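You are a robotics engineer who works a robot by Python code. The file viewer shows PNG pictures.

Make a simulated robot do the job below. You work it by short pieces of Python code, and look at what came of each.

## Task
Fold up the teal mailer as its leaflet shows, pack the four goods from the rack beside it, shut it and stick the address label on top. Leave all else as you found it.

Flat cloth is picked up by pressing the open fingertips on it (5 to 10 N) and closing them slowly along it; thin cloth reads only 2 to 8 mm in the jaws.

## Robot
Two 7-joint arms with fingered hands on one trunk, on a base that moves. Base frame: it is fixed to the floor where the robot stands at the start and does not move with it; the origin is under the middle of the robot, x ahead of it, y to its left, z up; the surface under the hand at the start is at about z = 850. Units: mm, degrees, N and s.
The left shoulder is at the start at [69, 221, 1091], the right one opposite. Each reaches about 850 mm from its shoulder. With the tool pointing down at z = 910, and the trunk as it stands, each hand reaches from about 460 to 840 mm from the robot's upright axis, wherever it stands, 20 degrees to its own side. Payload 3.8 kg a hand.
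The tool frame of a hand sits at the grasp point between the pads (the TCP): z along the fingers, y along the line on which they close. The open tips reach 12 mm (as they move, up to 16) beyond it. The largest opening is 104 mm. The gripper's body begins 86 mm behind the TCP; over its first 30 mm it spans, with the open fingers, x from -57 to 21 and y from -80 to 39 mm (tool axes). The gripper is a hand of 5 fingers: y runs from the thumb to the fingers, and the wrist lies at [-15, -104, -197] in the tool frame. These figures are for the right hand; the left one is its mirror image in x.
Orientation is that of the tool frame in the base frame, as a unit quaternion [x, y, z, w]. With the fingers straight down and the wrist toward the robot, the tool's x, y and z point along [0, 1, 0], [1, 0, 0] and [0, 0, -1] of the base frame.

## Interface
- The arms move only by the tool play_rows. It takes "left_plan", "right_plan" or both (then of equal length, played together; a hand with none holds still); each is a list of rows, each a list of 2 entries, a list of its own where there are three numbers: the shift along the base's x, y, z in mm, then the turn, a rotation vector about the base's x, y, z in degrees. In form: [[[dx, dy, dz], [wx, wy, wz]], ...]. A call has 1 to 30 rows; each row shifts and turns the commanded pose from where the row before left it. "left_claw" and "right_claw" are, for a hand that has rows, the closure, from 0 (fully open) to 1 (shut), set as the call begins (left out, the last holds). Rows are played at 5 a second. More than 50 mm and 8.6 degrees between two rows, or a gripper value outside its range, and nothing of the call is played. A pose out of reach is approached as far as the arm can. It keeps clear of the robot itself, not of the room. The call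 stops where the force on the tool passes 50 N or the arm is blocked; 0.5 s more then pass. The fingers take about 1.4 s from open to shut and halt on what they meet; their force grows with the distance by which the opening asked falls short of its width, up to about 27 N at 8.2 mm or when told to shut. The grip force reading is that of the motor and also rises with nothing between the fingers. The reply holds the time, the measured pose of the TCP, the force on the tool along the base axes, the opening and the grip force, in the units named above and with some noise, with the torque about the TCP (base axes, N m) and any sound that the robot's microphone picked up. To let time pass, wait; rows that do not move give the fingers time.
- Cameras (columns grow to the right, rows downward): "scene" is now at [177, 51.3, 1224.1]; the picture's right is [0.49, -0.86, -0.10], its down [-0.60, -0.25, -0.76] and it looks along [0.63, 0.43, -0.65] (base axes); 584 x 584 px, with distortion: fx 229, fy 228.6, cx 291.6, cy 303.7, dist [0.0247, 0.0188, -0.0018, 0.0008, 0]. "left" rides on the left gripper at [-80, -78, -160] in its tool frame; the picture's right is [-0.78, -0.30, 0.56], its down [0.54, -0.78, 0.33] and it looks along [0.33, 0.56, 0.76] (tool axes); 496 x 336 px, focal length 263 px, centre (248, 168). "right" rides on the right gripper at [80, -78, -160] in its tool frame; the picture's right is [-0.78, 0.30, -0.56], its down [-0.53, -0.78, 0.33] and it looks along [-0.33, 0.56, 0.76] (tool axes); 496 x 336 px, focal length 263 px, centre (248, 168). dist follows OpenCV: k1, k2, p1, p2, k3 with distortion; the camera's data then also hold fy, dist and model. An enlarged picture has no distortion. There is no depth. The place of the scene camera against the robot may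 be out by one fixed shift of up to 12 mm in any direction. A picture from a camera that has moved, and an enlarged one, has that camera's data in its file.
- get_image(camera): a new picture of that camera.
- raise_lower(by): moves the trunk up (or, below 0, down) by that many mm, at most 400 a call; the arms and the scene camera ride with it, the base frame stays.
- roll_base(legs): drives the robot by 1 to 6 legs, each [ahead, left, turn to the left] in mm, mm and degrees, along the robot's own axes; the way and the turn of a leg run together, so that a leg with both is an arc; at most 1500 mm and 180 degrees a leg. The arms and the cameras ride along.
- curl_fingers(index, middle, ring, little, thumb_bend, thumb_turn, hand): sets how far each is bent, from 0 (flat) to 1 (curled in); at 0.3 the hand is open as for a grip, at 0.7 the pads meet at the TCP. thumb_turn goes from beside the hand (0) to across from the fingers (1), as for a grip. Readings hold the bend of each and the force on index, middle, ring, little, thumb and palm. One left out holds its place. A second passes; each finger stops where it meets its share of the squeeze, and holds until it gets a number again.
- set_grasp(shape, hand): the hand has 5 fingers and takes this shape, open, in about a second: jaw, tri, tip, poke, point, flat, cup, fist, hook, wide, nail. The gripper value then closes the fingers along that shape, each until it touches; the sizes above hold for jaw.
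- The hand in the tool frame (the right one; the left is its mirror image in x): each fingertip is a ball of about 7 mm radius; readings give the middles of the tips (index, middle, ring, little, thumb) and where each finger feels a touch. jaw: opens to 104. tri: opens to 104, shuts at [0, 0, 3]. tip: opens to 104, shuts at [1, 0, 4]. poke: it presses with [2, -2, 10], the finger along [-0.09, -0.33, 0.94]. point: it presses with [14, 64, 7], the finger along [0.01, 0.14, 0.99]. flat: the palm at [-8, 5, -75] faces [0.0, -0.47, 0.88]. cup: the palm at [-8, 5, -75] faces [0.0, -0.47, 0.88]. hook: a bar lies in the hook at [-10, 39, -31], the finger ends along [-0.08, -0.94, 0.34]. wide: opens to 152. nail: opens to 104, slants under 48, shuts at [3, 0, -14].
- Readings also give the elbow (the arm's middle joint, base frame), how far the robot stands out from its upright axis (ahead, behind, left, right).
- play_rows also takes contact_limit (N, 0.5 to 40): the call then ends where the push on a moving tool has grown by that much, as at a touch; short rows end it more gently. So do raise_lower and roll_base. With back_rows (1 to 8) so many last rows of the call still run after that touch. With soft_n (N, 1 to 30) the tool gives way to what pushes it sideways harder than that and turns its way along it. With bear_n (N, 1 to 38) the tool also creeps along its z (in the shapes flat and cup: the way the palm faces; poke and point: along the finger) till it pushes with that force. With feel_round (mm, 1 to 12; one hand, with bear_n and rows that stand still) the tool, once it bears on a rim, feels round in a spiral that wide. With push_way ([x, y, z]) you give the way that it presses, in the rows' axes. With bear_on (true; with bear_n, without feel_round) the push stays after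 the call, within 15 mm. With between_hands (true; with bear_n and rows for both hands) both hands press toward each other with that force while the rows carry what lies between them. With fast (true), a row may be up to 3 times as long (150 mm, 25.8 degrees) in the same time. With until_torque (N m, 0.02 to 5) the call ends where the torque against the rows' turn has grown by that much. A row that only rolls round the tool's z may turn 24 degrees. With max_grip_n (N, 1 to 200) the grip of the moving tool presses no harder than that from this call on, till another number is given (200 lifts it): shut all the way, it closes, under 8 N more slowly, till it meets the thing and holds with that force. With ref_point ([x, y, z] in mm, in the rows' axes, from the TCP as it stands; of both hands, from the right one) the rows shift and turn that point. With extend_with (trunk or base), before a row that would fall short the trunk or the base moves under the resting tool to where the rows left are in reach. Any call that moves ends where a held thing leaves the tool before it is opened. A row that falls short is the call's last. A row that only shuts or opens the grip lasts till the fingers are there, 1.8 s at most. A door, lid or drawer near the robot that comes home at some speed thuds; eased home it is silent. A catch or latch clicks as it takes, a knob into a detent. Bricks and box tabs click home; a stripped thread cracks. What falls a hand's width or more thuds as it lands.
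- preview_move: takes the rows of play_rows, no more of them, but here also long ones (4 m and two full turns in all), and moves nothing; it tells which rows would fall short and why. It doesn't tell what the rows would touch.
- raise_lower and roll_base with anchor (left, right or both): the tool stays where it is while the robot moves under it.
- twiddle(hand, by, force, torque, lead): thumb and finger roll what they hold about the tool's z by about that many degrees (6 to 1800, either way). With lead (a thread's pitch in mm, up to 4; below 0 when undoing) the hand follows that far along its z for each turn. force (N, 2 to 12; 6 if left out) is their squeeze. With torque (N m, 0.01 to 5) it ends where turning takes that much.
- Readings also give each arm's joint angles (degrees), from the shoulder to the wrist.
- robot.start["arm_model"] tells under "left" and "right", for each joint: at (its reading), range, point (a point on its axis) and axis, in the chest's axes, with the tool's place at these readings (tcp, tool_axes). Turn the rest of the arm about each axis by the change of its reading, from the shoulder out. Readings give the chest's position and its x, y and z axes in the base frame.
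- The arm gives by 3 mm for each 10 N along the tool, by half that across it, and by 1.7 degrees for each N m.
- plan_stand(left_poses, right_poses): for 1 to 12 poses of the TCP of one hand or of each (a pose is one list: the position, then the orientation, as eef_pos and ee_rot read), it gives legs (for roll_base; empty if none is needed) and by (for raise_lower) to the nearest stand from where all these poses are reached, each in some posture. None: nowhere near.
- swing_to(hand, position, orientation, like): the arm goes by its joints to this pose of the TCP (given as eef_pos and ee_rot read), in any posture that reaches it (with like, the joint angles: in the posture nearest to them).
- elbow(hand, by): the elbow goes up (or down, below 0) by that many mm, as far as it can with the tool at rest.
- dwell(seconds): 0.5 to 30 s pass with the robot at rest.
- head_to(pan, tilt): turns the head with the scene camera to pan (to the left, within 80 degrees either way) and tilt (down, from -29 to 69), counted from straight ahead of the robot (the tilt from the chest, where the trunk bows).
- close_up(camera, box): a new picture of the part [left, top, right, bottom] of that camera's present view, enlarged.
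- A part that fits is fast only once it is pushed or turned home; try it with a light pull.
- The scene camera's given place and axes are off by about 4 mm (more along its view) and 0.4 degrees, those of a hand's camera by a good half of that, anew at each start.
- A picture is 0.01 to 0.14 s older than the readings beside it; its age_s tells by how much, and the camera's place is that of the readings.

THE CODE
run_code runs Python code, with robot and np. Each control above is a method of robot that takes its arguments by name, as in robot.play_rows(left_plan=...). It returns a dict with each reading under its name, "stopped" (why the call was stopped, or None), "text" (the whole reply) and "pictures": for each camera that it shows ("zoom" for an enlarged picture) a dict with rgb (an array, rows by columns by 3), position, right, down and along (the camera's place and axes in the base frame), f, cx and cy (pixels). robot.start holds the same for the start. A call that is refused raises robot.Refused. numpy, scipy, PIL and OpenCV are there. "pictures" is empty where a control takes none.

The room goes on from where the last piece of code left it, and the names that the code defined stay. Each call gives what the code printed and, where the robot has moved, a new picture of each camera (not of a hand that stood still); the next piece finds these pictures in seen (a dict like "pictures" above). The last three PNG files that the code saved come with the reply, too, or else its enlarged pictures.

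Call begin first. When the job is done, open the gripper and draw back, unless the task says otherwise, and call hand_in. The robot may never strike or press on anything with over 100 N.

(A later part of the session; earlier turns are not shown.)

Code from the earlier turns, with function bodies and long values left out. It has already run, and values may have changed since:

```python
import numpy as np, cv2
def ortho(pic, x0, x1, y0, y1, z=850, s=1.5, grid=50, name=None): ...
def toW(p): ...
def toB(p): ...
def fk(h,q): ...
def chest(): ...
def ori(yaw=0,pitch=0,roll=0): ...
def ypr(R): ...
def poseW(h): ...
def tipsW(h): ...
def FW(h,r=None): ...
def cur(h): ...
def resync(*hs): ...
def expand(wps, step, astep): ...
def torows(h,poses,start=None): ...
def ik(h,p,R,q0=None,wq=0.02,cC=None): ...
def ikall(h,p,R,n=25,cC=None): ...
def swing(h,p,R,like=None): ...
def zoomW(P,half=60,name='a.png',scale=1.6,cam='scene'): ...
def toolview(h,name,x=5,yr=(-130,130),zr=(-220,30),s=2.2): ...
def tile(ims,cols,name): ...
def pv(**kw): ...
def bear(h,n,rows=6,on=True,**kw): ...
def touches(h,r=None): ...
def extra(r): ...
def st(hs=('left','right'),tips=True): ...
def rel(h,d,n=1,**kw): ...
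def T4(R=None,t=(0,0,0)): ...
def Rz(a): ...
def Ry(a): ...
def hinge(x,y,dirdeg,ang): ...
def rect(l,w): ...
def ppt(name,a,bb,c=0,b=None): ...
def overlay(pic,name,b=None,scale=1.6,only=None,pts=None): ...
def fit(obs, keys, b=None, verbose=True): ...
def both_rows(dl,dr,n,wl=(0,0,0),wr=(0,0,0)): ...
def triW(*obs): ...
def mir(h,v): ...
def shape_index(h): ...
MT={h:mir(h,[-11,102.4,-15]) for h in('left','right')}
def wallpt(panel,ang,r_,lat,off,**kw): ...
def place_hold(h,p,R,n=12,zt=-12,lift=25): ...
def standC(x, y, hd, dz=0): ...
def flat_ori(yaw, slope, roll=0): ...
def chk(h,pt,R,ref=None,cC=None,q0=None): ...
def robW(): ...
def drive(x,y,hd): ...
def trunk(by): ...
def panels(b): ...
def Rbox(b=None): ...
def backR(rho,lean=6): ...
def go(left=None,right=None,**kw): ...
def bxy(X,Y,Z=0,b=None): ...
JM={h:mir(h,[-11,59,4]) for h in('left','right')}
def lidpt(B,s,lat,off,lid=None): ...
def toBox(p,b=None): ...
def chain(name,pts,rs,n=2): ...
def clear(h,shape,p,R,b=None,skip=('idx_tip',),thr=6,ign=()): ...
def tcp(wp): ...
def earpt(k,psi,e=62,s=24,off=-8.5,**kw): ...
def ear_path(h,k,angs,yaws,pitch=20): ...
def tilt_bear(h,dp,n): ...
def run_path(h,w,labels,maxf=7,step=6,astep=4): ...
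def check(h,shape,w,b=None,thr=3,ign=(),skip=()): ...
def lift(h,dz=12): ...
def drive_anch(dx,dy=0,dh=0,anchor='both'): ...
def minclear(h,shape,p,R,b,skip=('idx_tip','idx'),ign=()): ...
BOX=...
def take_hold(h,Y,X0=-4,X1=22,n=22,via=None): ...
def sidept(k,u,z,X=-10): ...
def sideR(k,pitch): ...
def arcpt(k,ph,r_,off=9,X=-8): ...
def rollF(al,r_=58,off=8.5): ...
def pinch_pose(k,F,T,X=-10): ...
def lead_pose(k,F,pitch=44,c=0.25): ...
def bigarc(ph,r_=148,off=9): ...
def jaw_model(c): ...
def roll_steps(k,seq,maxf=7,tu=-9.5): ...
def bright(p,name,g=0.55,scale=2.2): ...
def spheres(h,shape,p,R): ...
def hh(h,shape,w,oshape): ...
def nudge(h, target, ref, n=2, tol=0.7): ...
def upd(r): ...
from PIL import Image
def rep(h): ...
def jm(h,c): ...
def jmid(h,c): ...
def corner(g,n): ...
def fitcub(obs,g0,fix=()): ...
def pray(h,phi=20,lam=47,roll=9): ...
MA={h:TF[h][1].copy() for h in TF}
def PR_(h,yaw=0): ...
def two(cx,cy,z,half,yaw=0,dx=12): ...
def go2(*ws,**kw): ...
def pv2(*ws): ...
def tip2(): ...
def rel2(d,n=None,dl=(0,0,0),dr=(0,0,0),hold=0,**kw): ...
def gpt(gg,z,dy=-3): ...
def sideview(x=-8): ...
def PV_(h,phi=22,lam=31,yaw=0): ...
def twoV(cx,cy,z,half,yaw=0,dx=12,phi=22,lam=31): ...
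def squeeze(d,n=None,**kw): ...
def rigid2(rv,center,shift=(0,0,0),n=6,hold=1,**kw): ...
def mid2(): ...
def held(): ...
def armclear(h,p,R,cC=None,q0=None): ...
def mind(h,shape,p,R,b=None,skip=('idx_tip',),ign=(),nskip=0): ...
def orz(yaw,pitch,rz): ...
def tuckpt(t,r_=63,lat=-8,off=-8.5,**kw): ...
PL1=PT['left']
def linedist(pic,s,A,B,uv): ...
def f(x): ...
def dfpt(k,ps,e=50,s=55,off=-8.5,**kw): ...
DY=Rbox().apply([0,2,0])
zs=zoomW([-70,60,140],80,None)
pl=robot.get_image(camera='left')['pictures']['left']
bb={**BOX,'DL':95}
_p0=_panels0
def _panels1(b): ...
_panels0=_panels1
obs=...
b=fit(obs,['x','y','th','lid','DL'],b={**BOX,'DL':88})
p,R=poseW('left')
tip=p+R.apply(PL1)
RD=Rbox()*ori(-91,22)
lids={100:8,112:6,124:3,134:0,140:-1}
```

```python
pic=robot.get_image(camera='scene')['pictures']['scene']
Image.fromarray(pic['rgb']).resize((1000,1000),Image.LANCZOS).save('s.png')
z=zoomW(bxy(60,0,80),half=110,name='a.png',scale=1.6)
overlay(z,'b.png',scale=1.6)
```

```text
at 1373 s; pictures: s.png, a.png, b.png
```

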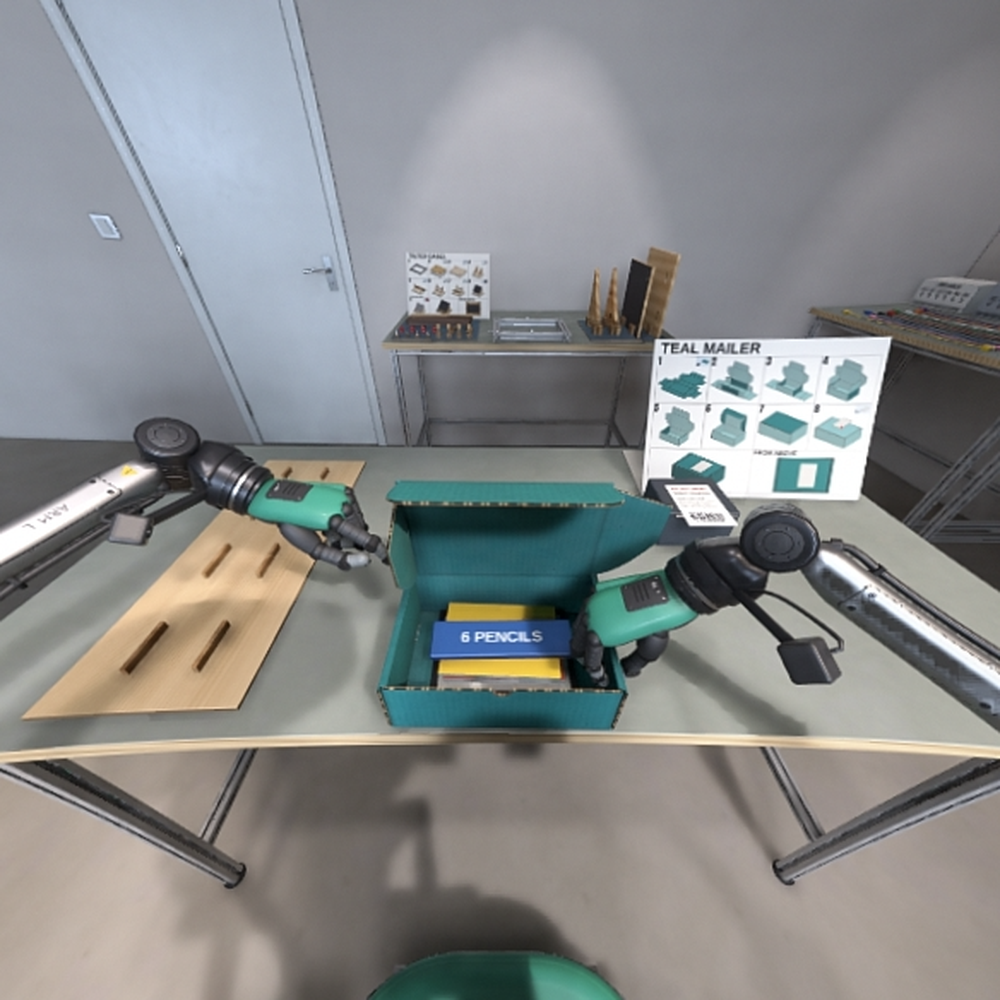

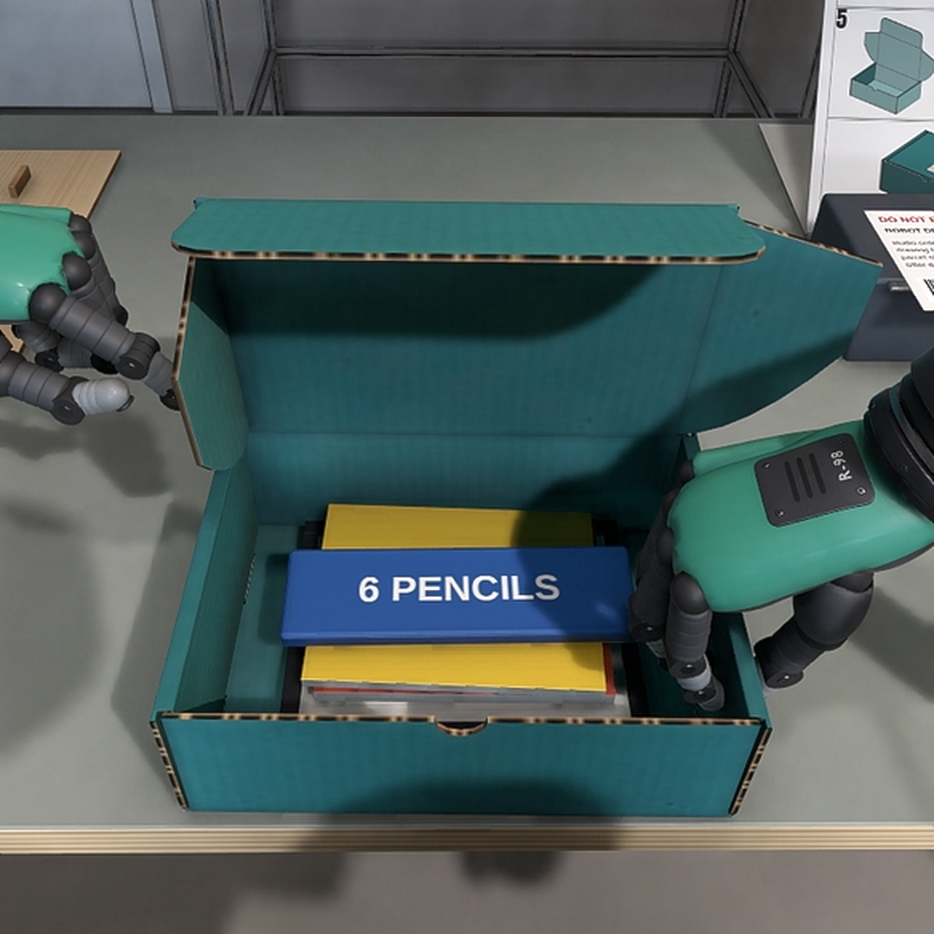

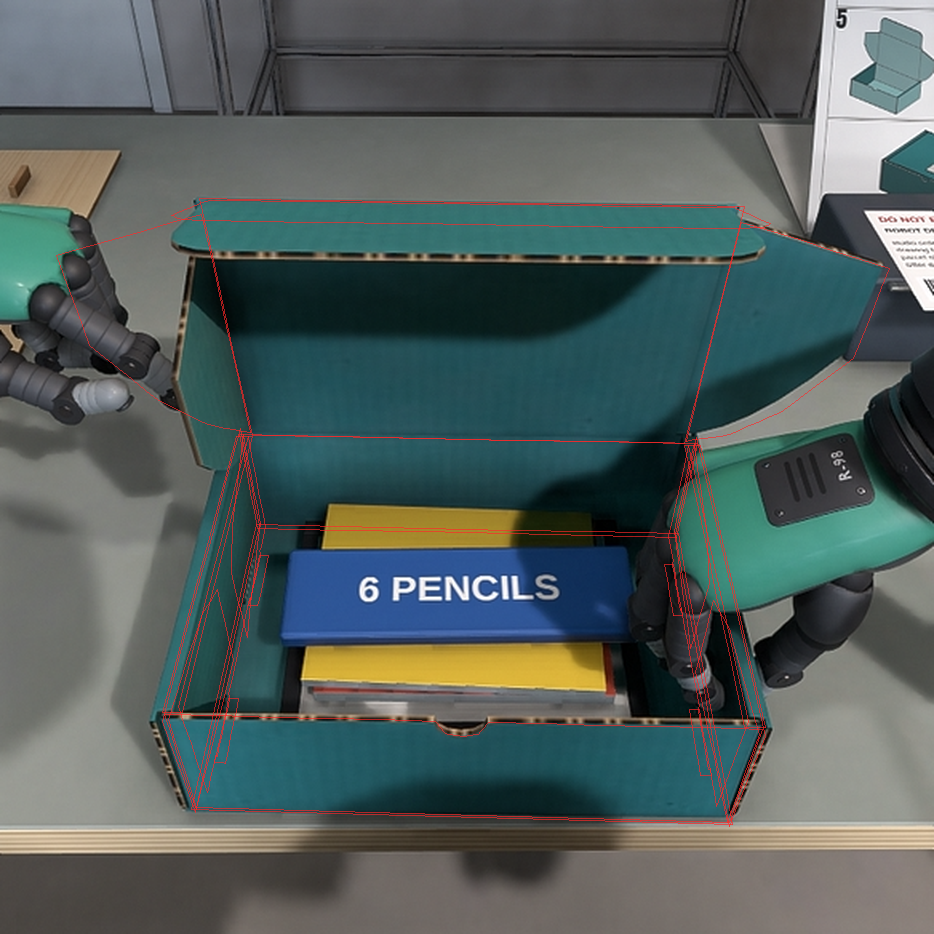

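```python
Pn=panels(BOX)
for k in ['base','F','lid','tuck','DL','DR']:
    if k in Pn: print(k,Pn[k][1])
print(list(Pn))
z2=zoomW(bxy(50,110,150),half=50,name='c.png',scale=1.6)
z3=zoomW(bxy(70,-140,170),half=50,name='d.png',scale=1.6)
```

```text
base [(-82, -125), (82, -125), (82, 125), (-82, 125)]
F [(0, -124), (80.5, -124), (80.5, -11), (71, -7), (69, 0), (71, 7), (80.5, 11), (80.5, 124), (0, 124)]
lid [(0, -117), (160.5, -117), (160.5, 117), (0, 117)]
tuck [(0, -113), (60, -111), (72, -105), (77, -94), (77, 94), (72, 105), (60, 111), (0, 113)]
DL [(0, -2), (22, -8), (45, -27), (71, -68), (71, -127), (0, -152)]
DR [(0, 2), (22, 8), (45, 27), (71, 68), (71, 127), (0, 152)]
['base', 'slot01', 'slot0-1', 'slot11', 'slot1-1', 'F', 'B', 'FL', 'FR', 'BL', 'BR', 'L', 'L1', 'L2', 'R', 'R1', 'R2', 'lid', 'DL', 'DR', 'tuck']
at 1373 s; pictures: c.png, d.png
```

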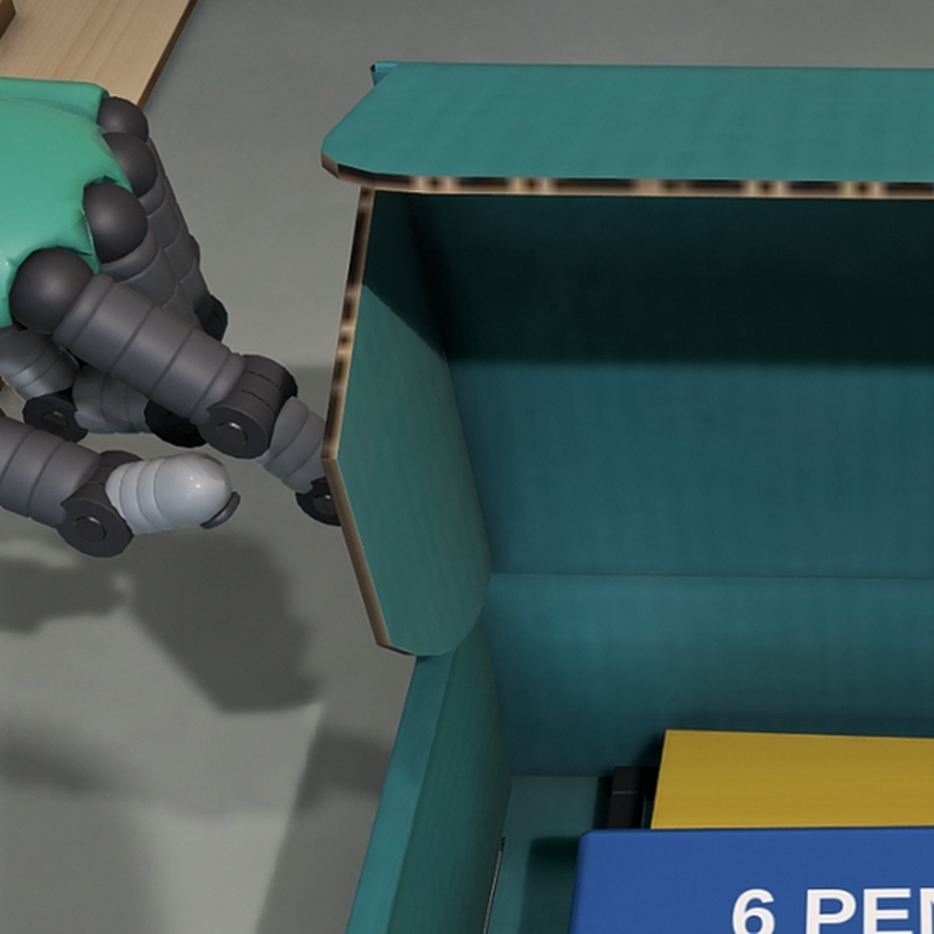

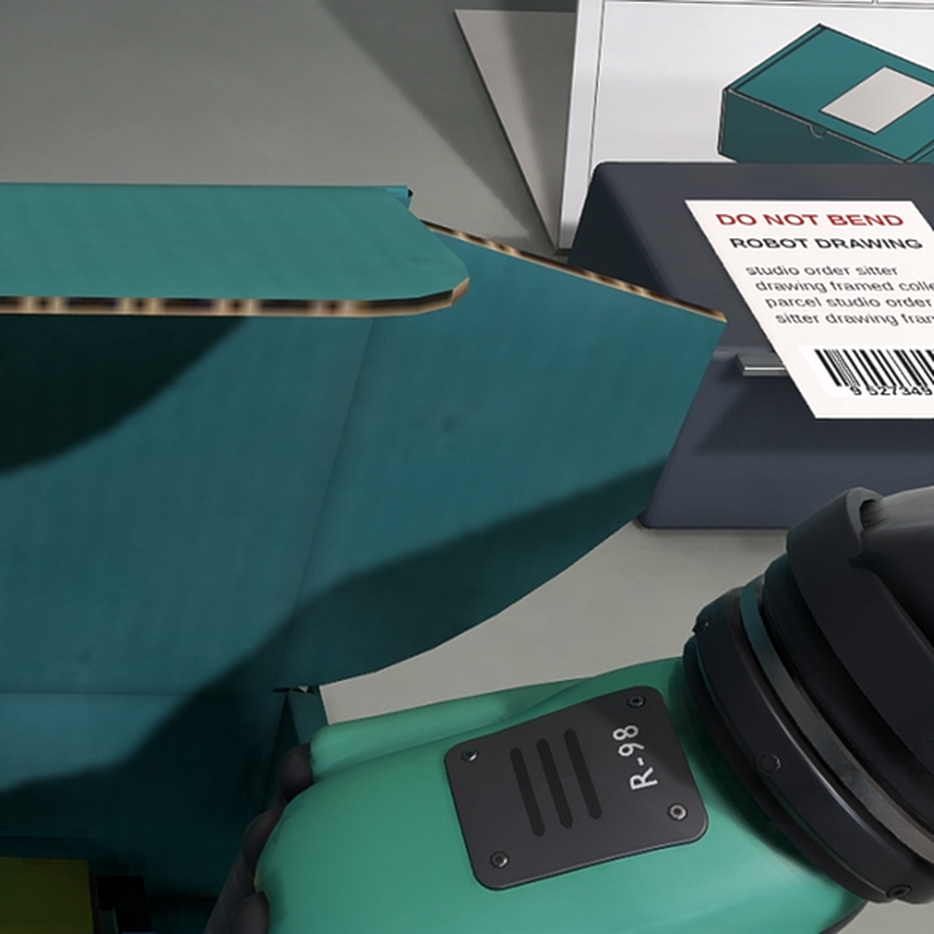

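```python
obs=[(z,1.6,[('F',0,124,0,187,808),('F',0,-124,0,735,815),('F',80.5,124,1.5,163,715),('F',80.5,-124,1.5,765,722)]),
(z2,1.6,[('lid',160.5,117,1.5,372,66),('DL',71,-127,1.5,330,460),('DL',71,-68,1.5,383,645),('tuck',77,94,0,375,175),('tuck',60,111,0,322,150)]),
(z3,1.6,[('lid',160.5,-117,1.5,410,190),('DR',71,127,3,725,321),('DR',71,68,3,642,518),('tuck',77,-94,0,410,297),('tuck',60,-111,0,468,278)])]
# check sign of F lateral
print(toBox(ppt('F',0,124,0)),toBox(ppt('lid',160.5,117,0)),toBox(ppt('tuck',60,111,0)))
if toBox(ppt('F',0,124,0))[1]<0:
    obs[0]=(z,1.6,[(n,a,-b_,c,u,v) for n,a,b_,c,u,v in obs[0][2]])
b=fit(obs,['x','y','th','lid','DL','DR','tuck'],{**BOX,'DL':88})
overlay(z,'b.png',b=b,scale=1.6)
print(toBox(touches('left')['idx'],b))
```

```text
[ -82.  -124.     1.5] [ 70.3 117.  242.1] [ 17.3 111.  270.1]
{'x': -94.1, 'y': 5.3, 'th': -0.6, 'lid': 5.6, 'DL': 89.3, 'DR': -1.8, 'tuck': 64.2} res px [  8.   3.  -6.   3.   2.  -1.  -4.  -1.  -3.   9.  -2.  -5.   3.   1.  13.   3.  -8.  -0.   4.   4.   3.   0.   6.  -4. -14.   1.   3.  -7.]
[ 43.4 116.5 131.1]
at 1373 s; pictures: b.png
```

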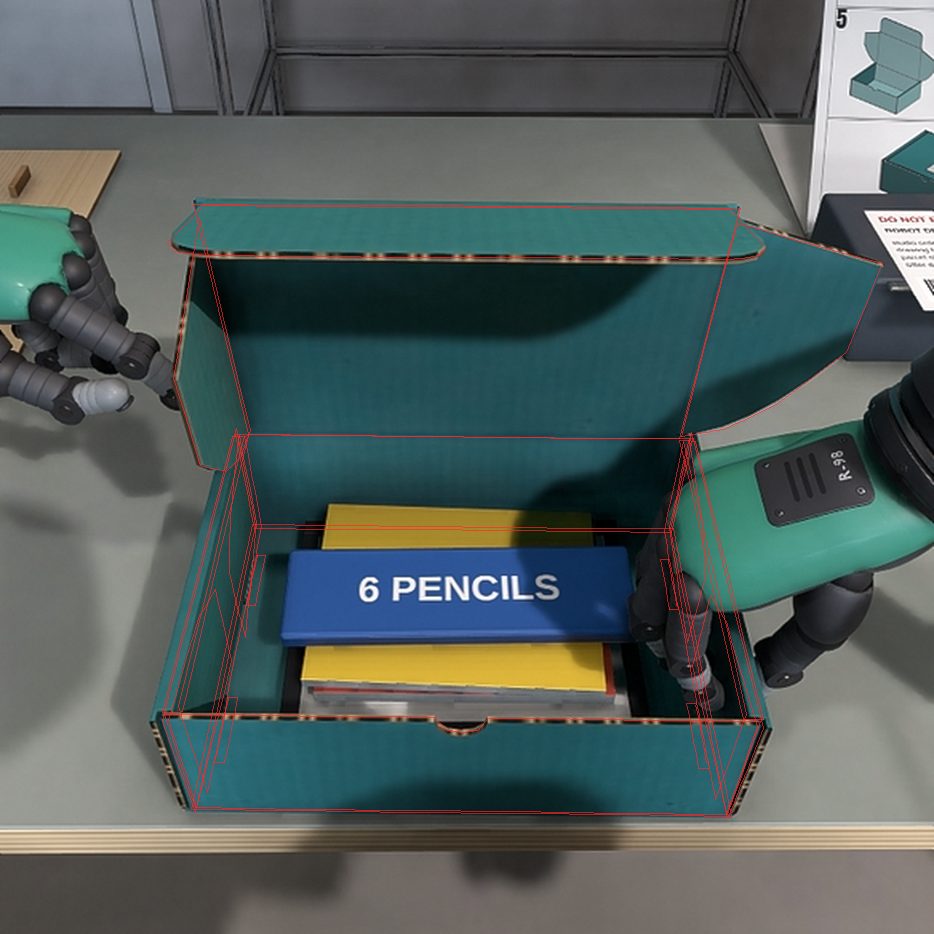

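```python
BOX.update(b); 
RD=Rbox()*ori(-91,22)
print(toBox(poseW('left')[0]+poseW('left')[1].apply(PL1)), toBox(dfpt('DL',89.3,e=40,s=54)))
T=[(100,5),(112,3),(124,1),(134,-1)]
w=[(dfpt('DL',t,e=44,s=55,lid=l),RD,PL1) for t,l in T]
print([toBox(x[0]).round() for x in w])
run_path('left',w,[str(t) for t in T],maxf=9,step=5)
st()
z=zoomW(bxy(60,60,110),half=80,name='a.png',scale=1.6)
overlay(z,'b.png',b={**BOX,'DL':134,'lid':-1},scale=1.6)
```

```text
[ 40.1 124.7 133.1] [ 37.  126.5 131.8]
[array([ 33., 118., 133.]), array([ 35., 109., 135.]), array([ 40., 100., 136.]), array([ 45.,  93., 138.])]
(100, 5) [ 0.4  2.3 -0.4] [2.5, 0.0, 0.0, 0.0, 0.1, 0.1] {'idx': [34.0, 112.0, 131.0]} | [-0.7 -2.6  0.1]
(112, 3) [ 0.7  1.7 -0.8] [2.0, 0.0, 0.0, 0.1, 0.0, 0.1] {'idx': [37.0, 102.0, 132.0]} | [-1.3 -2.1  0.6]
(124, 1) [ 0.   3.  -0.6] [1.9, 0.0, 0.1, 0.0, 0.1, 0.0] {'idx': [42.0, 93.0, 134.0]} | [-0.3 -1.3  0.8]
(134, -1) [-0.5  1.7  0.9] [2.1, 0.0, 0.1, 0.1, 0.0, 0.0] {'idx': [46.0, 86.0, 136.0]} | [-0.2 -1.6 -1. ]
t 1377.0 
  left p [-33.5 157.1 113.9] ypr [-92.   22.4  -0.4] F [-0.5  1.7  0.9] w 0.1 ff [2.1, 0.0, 0.1, 0.1, 0.0, 0.0] q [55, 50, -46, 87, -60, 75, 110]
     idx [-49.1  99.3 137.9] mid [-21.8 184.9 164.1] ring [ -7.8 188.7 168.6] lit [  5.5 191.  171.6] thumb [-50.6 139.1 150.9] touch {'idx': [-46.8, 90.5, 136.3]}
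  right p [-145.6 -114.1   57.2] ypr [87.3  0.1  0.2] F [-0.2 -1.6 -1. ] w 3.2 ff [6.4, 3.2, 1.1, 1.0, 13.0, 0.1] q [30, 49, -29, 120, 83, -81, -41]
     idx [-151.3 -106.2   54. ] mid [-135.4 -106.7   53.9] ring [-118.3 -108.1   57. ] lit [-102.7 -109.9   69.2] thumb [-147.5 -125.1   53.9] touch {'idx': [-151.5, -110.2, 53.0], 'mid': [-135.3, -112.5, 53.8], 'ring': [-118.3, -112.6, 56.9], 'lit': [-103.6, -115.9, 68.8], 'thumb': [-146.5, -120.0, 54.7]}
at 1377 s; pictures: scene, left, a.png, b.png
```

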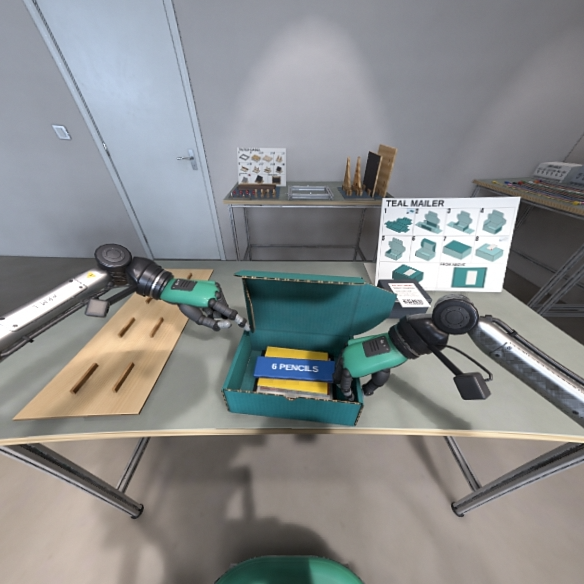

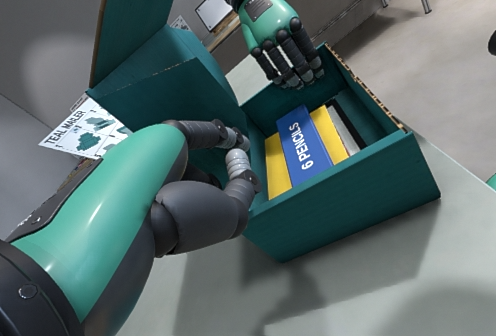

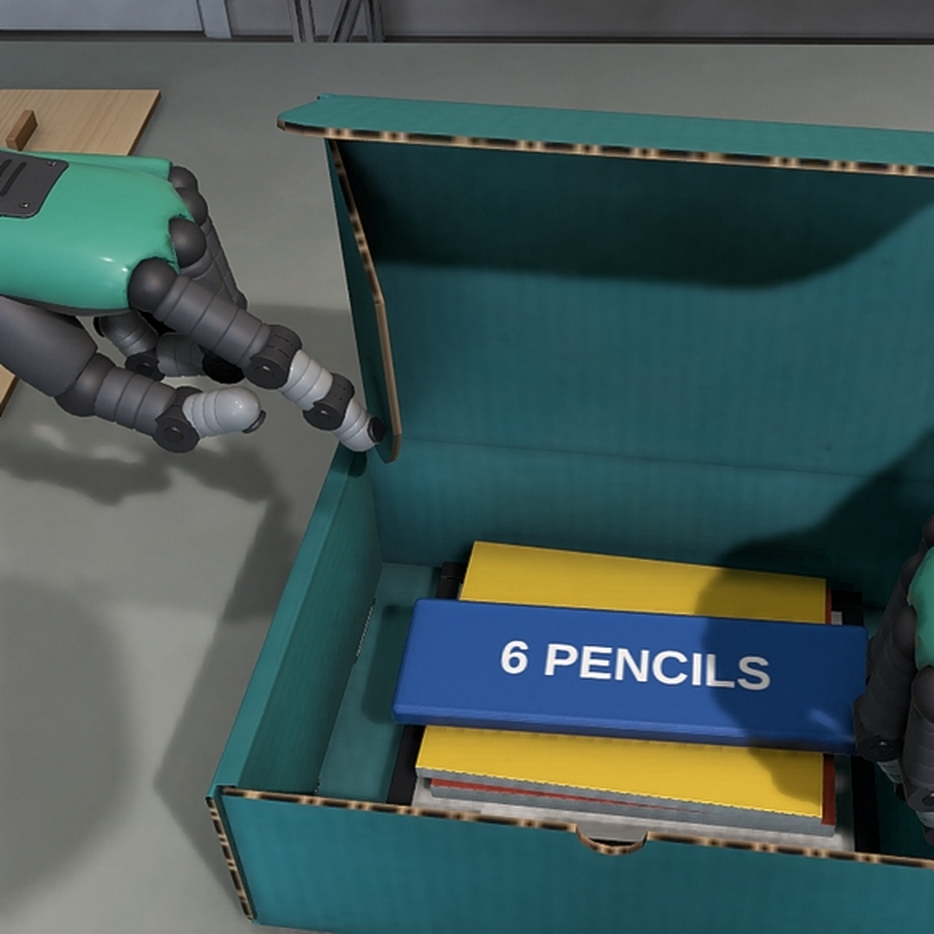

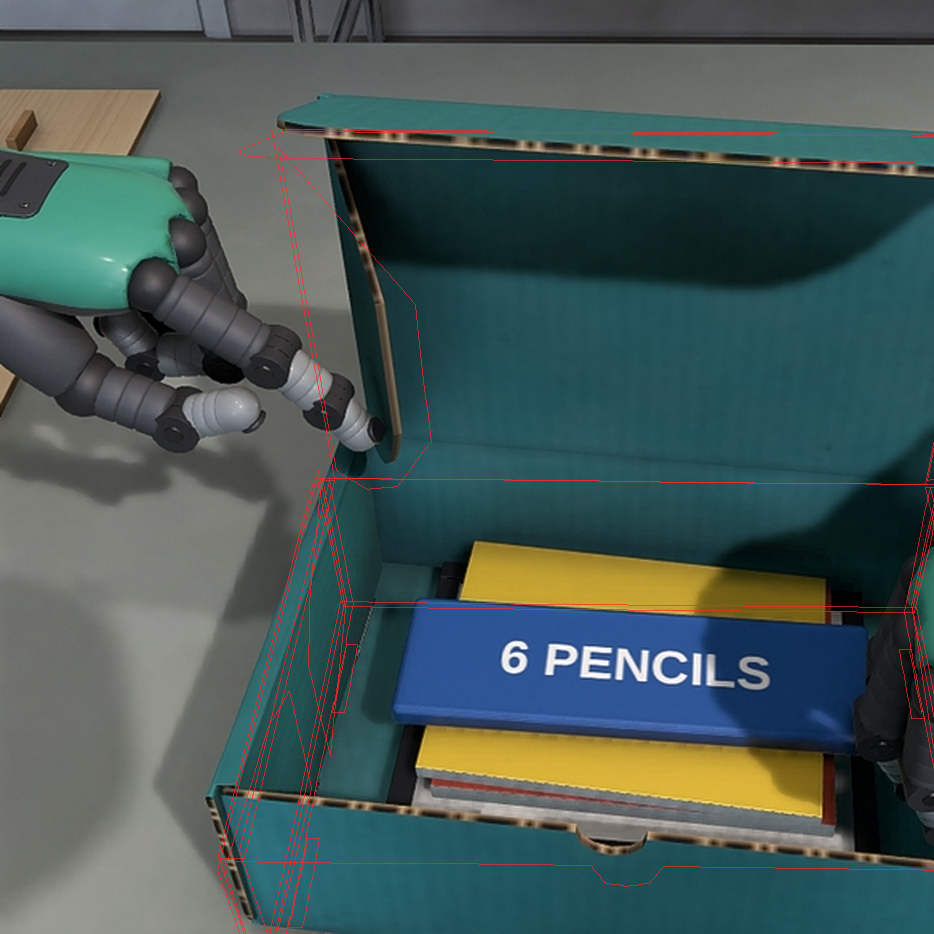

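```python
obs=[(z,1.6,[('F',0,-124,0,252,915),('F',80.5,-124,1.5,222,792),('F',69,0,1.5,612,850),('lid',160.5,117,1.5,320,98),('DL',71,-127,1.5,381,302),('DL',71,-68,1.5,397,437),('tuck',77,94,0,320,129),('tuck',60,111,0,279,118),('lid',0,0,3,645,462)][:-1])]
b=fit(obs,['x','y','th','lid','DL'],{**BOX,'DL':110})
p,R=poseW('left'); tip=p+R.apply(PL1)
go(left=(tip+[-8,35,0],R,PL1),step=5)
go(left=(tip+[-12,85,0],R,PL1),step=12)
st()
z=zoomW(bxy(40,0,90),half=110,name='a.png',scale=1.6)
print(JM,MT,MA)
```

```text
{'x': -84.1, 'y': 1.9, 'th': -7.4, 'lid': 0.6, 'DL': 116.1} res px [ 9.  5.  2. -6. -4.  4.  3.  2. -2. -0.  2. -2. -6. -1. -2. -0.]
t 1380.4 
  left p [-46.8 242.4 114.2] ypr [-91.9  22.3  -0.3] F [ 0.2 -0.4 -0.2] w 0.1 ff [0.1, 0.0, 0.1, 0.0, 0.0, 0.1] q [52, 59, -42, 84, -54, 82, 102]
     idx [-62.6 186.6 137.8] mid [-35.3 270.1 164.5] ring [-21.2 273.9 169. ] lit [ -7.9 276.3 172. ] thumb [-64.  224.2 151.1] touch {}
  right p [-145.8 -114.3   57. ] ypr [87.3  0.1  0.1] F [-1.5 -1.2  0.2] w 4.2 ff [6.4, 3.2, 1.4, 1.1, 13.3, 0.0] q [30, 49, -29, 120, 83, -81, -41]
     idx [-151.2 -104.6   52.6] mid [-133.8 -106.3   53.7] ring [-118.5 -108.3   56.9] lit [-102.6 -110.1   68.6] thumb [-146.9 -124.6   53.8] touch {'idx': [-151.6, -110.6, 52.7], 'mid': [-134.1, -111.7, 53.8], 'ring': [-119.2, -113.1, 57.2], 'lit': [-102.7, -115.3, 68.9], 'thumb': [-145.9, -120.3, 54.2]}
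{'left': array([11., 59.,  4.]), 'right': array([-11.,  59.,   4.])} {'left': array([ 11. , 102.4, -15. ]), 'right': array([-11. , 102.4, -15. ])} {'left': array([ 11.6, 106.4, -18.6]), 'right': array([-11. , 106.6, -19.3])}
at 1380 s; pictures: scene, left, a.png
```

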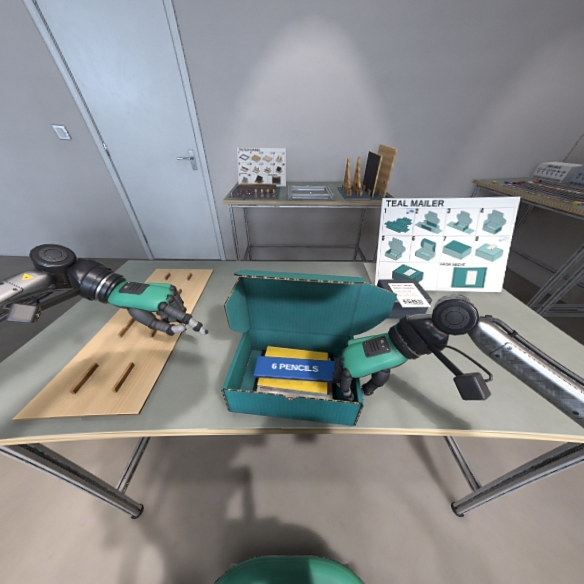

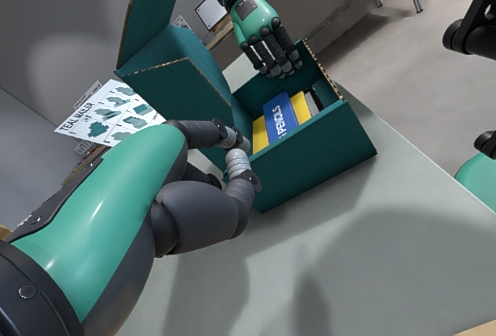

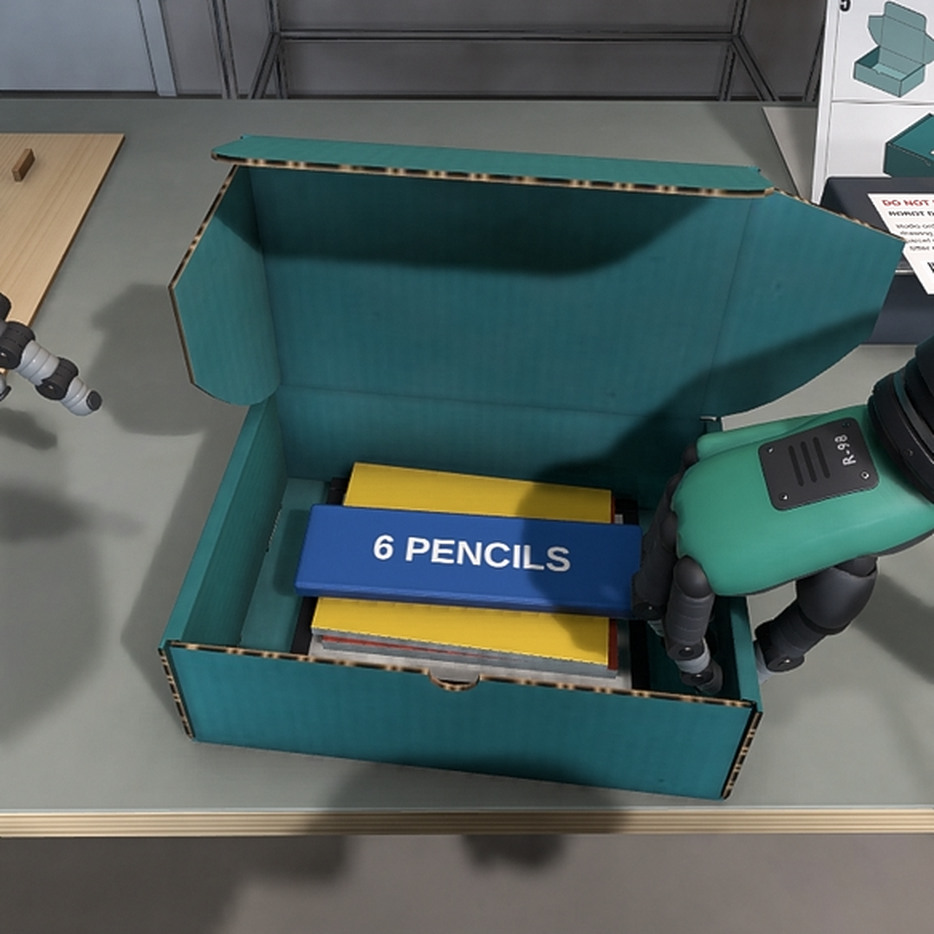

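```python
obs=[(z,1.6,[('F',0,-124,0,195,738),('F',0,124,0,723,798),('F',80.5,-124,1.5,172,645),('F',80.5,124,1.5,755,705),('lid',160.5,117,1.5,243,138),('lid',160.5,-117,1.5,757,169),('DL',71,-127,1.5,171,288),('DL',71,-68,1.5,192,380),('DR',71,127,1.5,905,240),('tuck',77,94,0,245,158),('tuck',77,-94,0,745,190)])]
b=fit(obs,['x','y','th','lid','DL','DR','tuck'],{**b,'DL':70}); BOX.update(b)
overlay(z,'b.png',scale=1.6)
def thumbref(h,c): return np.array([0,-60+52*c,2.])
def sj(h,k,ps,e,s=75,gap=0,roll=65,yaw=0,lid=None):
    kw={} if lid is None else {'lid':lid}
    P=dfpt(k,ps,e,s,**kw); Pb=toBox(P)
    fx=toBox(ppt('lid',s-15,0,-7.5-gap,{**BOX,**kw}))[0]
    D=fx-Pb[0]; c=float(np.clip((118.5-D)/103.5,0,1))
    R=Rbox()*ori(yaw,0,-roll if h=='left' else roll)
    return (P,R,thumbref(h,c)),c
for ps,e,g in [(70,57,5),(90,57,5),(110,56,3),(125,55,0),(140,53,0)]:
    wp,c=sj('left','DL',ps,e,gap=g); print(ps,toBox(wp[0]).round(),round(c,2))
wp,c=sj('left','DL',BOX['DL'],57,gap=5)
pre=(wp[0]+Rbox().apply([0,45,0]),wp[1],wp[2])
go(left=[pre,sj('left','DL',140,53)[0]],preview=True)
```

```text
{'x': -82.0, 'y': 1.3, 'th': -6.4, 'lid': -0.2, 'DL': 75.4, 'DR': -1.5, 'tuck': 65.1} res px [ 7.  3. -1.  2.  3. -2. -1. -1. -0.  1.  5. -0. -1. -4.  1.  3.  2. -1. -6.  1. -6. -1.]
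70 [ 32. 145. 157.] 0.54
90 [ 25. 126. 157.] 0.47
110 [ 27. 106. 157.] 0.51
125 [ 32.  93. 157.] 0.59
140 [ 42.  82. 157.] 0.68
18 rows every row is in reach
left fingertips at the last pose, as now bent (base frame): [[559.0, 505.0, 1021.0], [488.0, 565.0, 1023.0], [486.0, 577.0, 1012.0], [485.0, 585.0, 1003.0], [527.0, 527.0, 1035.0]]
at 1380 s; pictures: scene, b.png
```

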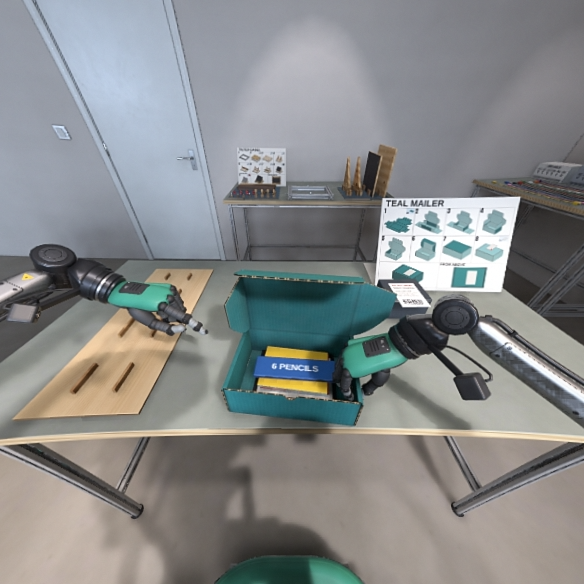

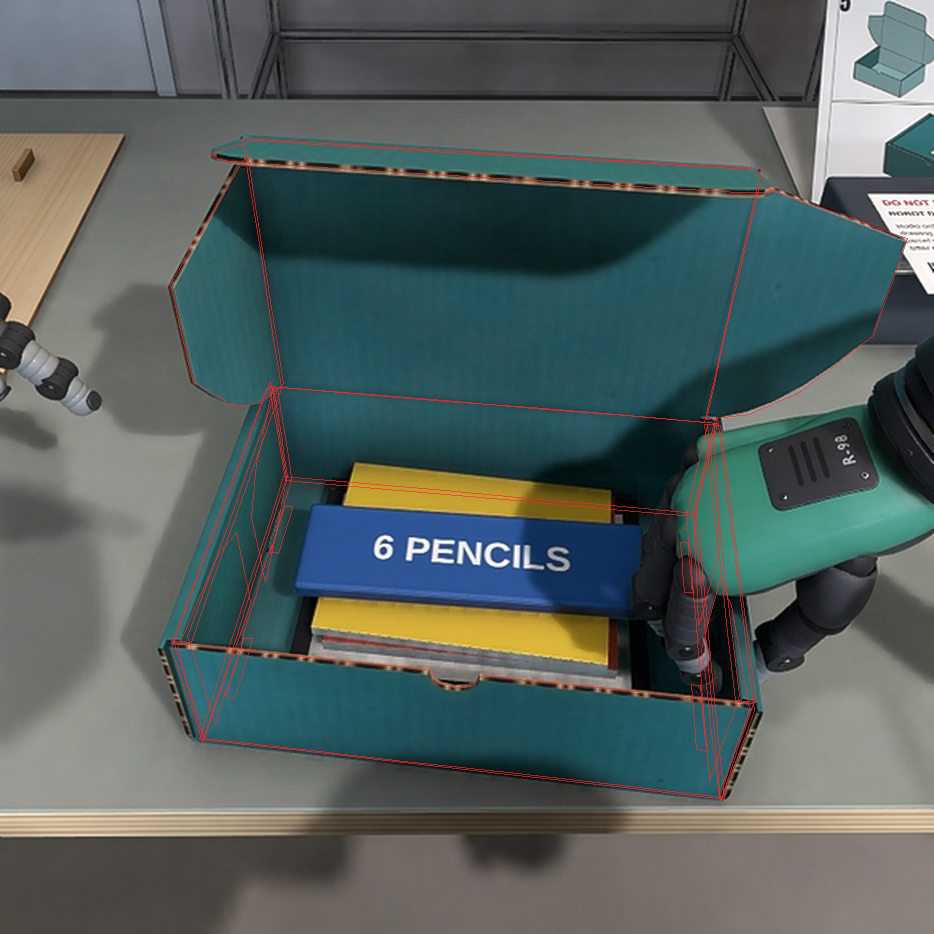

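```python
p,R=poseW('left')
go(left=(p+[0,40,25],R),step=20)
upd(robot.set_grasp(shape='jaw',hand='left'))
wp,c=sj('left','DL',85,57,gap=6)
print(c)
pre=(bxy(*toBox(wp[0])[:1],200,157),wp[1],wp[2])
go(left=pre,left_claw=c,step=25)
pre2=(bxy(*toBox(wp[0])[:1],158,157),wp[1],wp[2])
go(left=pre2,step=12)
st('left'); print([toBox(t).round().tolist() for t in tipsW('left')])
z=zoomW(bxy(50,100,130),half=80,name='a.png',scale=1.6)
```

```text
0.47354835000747386
t 1387.0 
  left p [ -3.7 153.5 157.3] ypr [ -6.3  -0.2 -64.8] F [0.2 0.5 0.8] w 54.9 ff [0.0, 0.0, 0.0, 0.0, 0.1, 0.1] q [87, 72, -98, 104, -23, 23, 174]
     idx [ 29.3 143.8 161.8] mid [ 31.5 150.2 146. ] ring [ 32.1 161.5 131.7] lit [ 36.5 179.3 124.2] thumb [-38.2 154.6 156.9] touch {}
[[95.0, 154.0, 162.0], [96.0, 161.0, 146.0], [96.0, 172.0, 132.0], [98.0, 190.0, 124.0], [27.0, 157.0, 157.0]]
at 1387 s; pictures: scene, left, a.png
```

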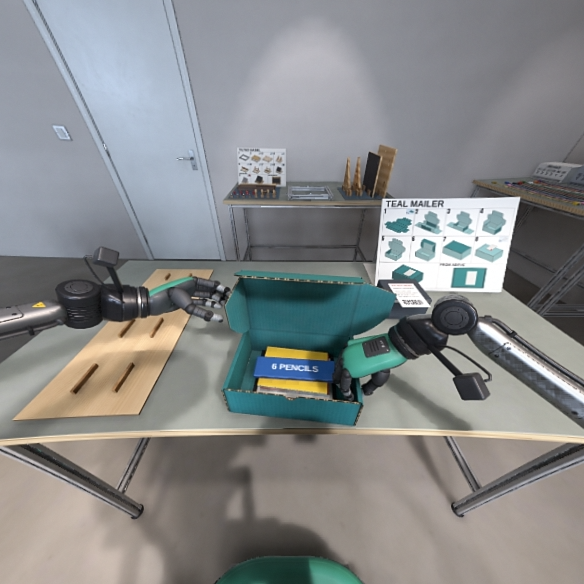

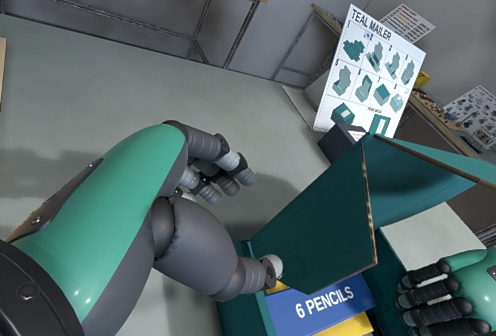

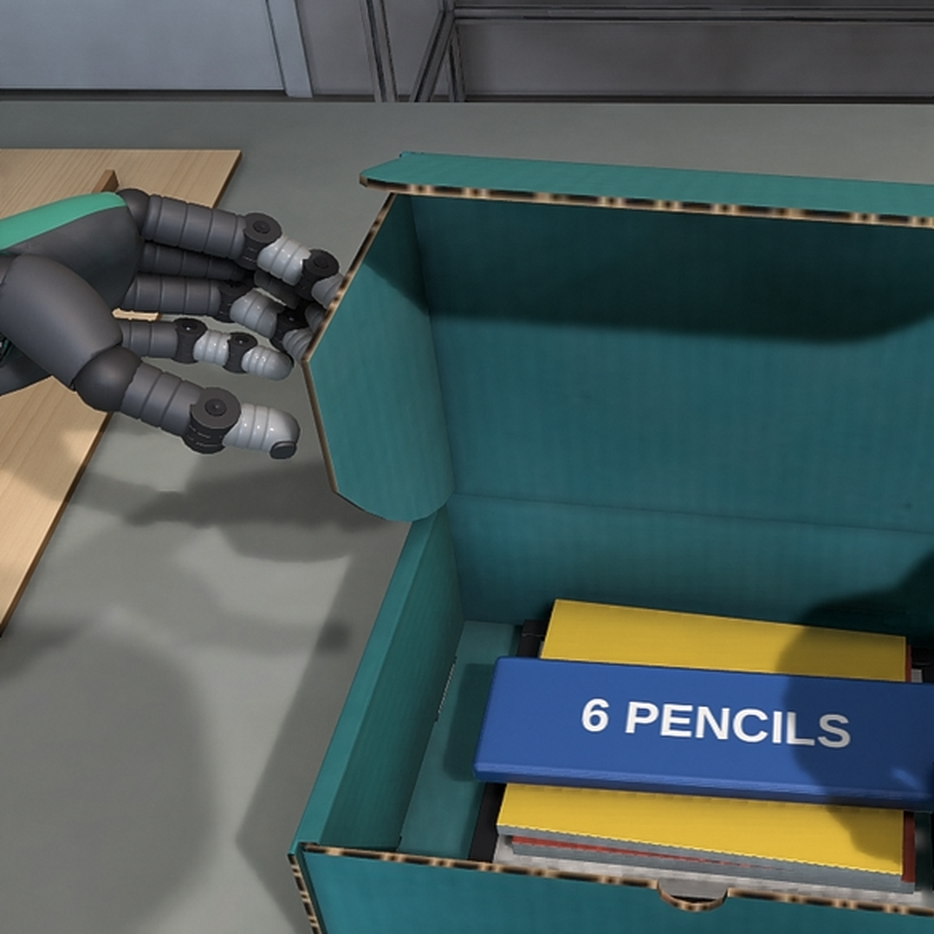

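```python
for ps,e,g in [(80,55,6),(92,55,6),(104,55,5),(114,54,2),(124,53,0),(133,52,0)]:
    wp,c=sj('left','DL',ps,e,s=80,gap=g)
    r=go(left=wp,left_claw=c,step=4,hold=1)
    print(ps,round(c,2),end=' '); rep('left')
    if sum(r['left_finger forces'])>16 or r['stopped']: break
print([toBox(t).round().tolist() for t in tipsW('left')])
z=zoomW(bxy(50,60,110),half=90,name='a.png',scale=1.6)
overlay(z,'b.png',b={**BOX,'DL':133},scale=1.6)
```

```text
80 0.51 [-0.2 -0.5  0. ] w 52.2 [0.0, 0.0, 0.0, 0.0, 0.4, 0.1] {'thumb': [27.0, 125.0, 161.0]} | [-0.9 -0.9  0.1]
92 0.48 [ 0.1  1.  -0.3] w 53.6 [0.0, 0.0, 0.1, 0.1, 0.9, 0.0] {'thumb': [23.0, 113.0, 161.0]} | [-0.4 -1.6  0. ]
104 0.49 [-0.3  0.7  0.1] w 53.8 [0.0, 0.0, 0.0, 0.0, 1.1, 0.1] {'thumb': [22.0, 101.0, 162.0]} | [-0.5 -1.2  0.1]
114 0.54 [-0.6  1.  -0.9] w 54.0 [0.0, 0.1, 0.0, 0.0, 0.9, 0.0] {'thumb': [23.0, 93.0, 160.0]} | [ 0.5 -1.7 -0.5]
124 0.6 [ 1.3  0.8 -0.2] w 33.2 [2.8, 0.9, 0.4, 0.1, 3.1, 0.1] {'idx': [78.0, 91.0, 167.0], 'mid': [78.0, 98.0, 151.0], 'thumb': [48.0, 89.0, 163.0]} | [ 0.  -1.1 -0.7]
133 0.65 [0.3 3.4 0.4] w 34.8 [0.3, 0.3, 0.0, 0.0, 2.3, 0.0] {'idx': [80.0, 86.0, 166.0], 'mid': [82.0, 92.0, 151.0], 'thumb': [45.0, 85.0, 161.0]} | [-0.8 -2.5  0.2]
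[[87.0, 86.0, 166.0], [87.0, 92.0, 151.0], [90.0, 104.0, 138.0], [85.0, 121.0, 129.0], [43.0, 90.0, 162.0]]
at 1394 s; pictures: scene, left, a.png, b.png
```

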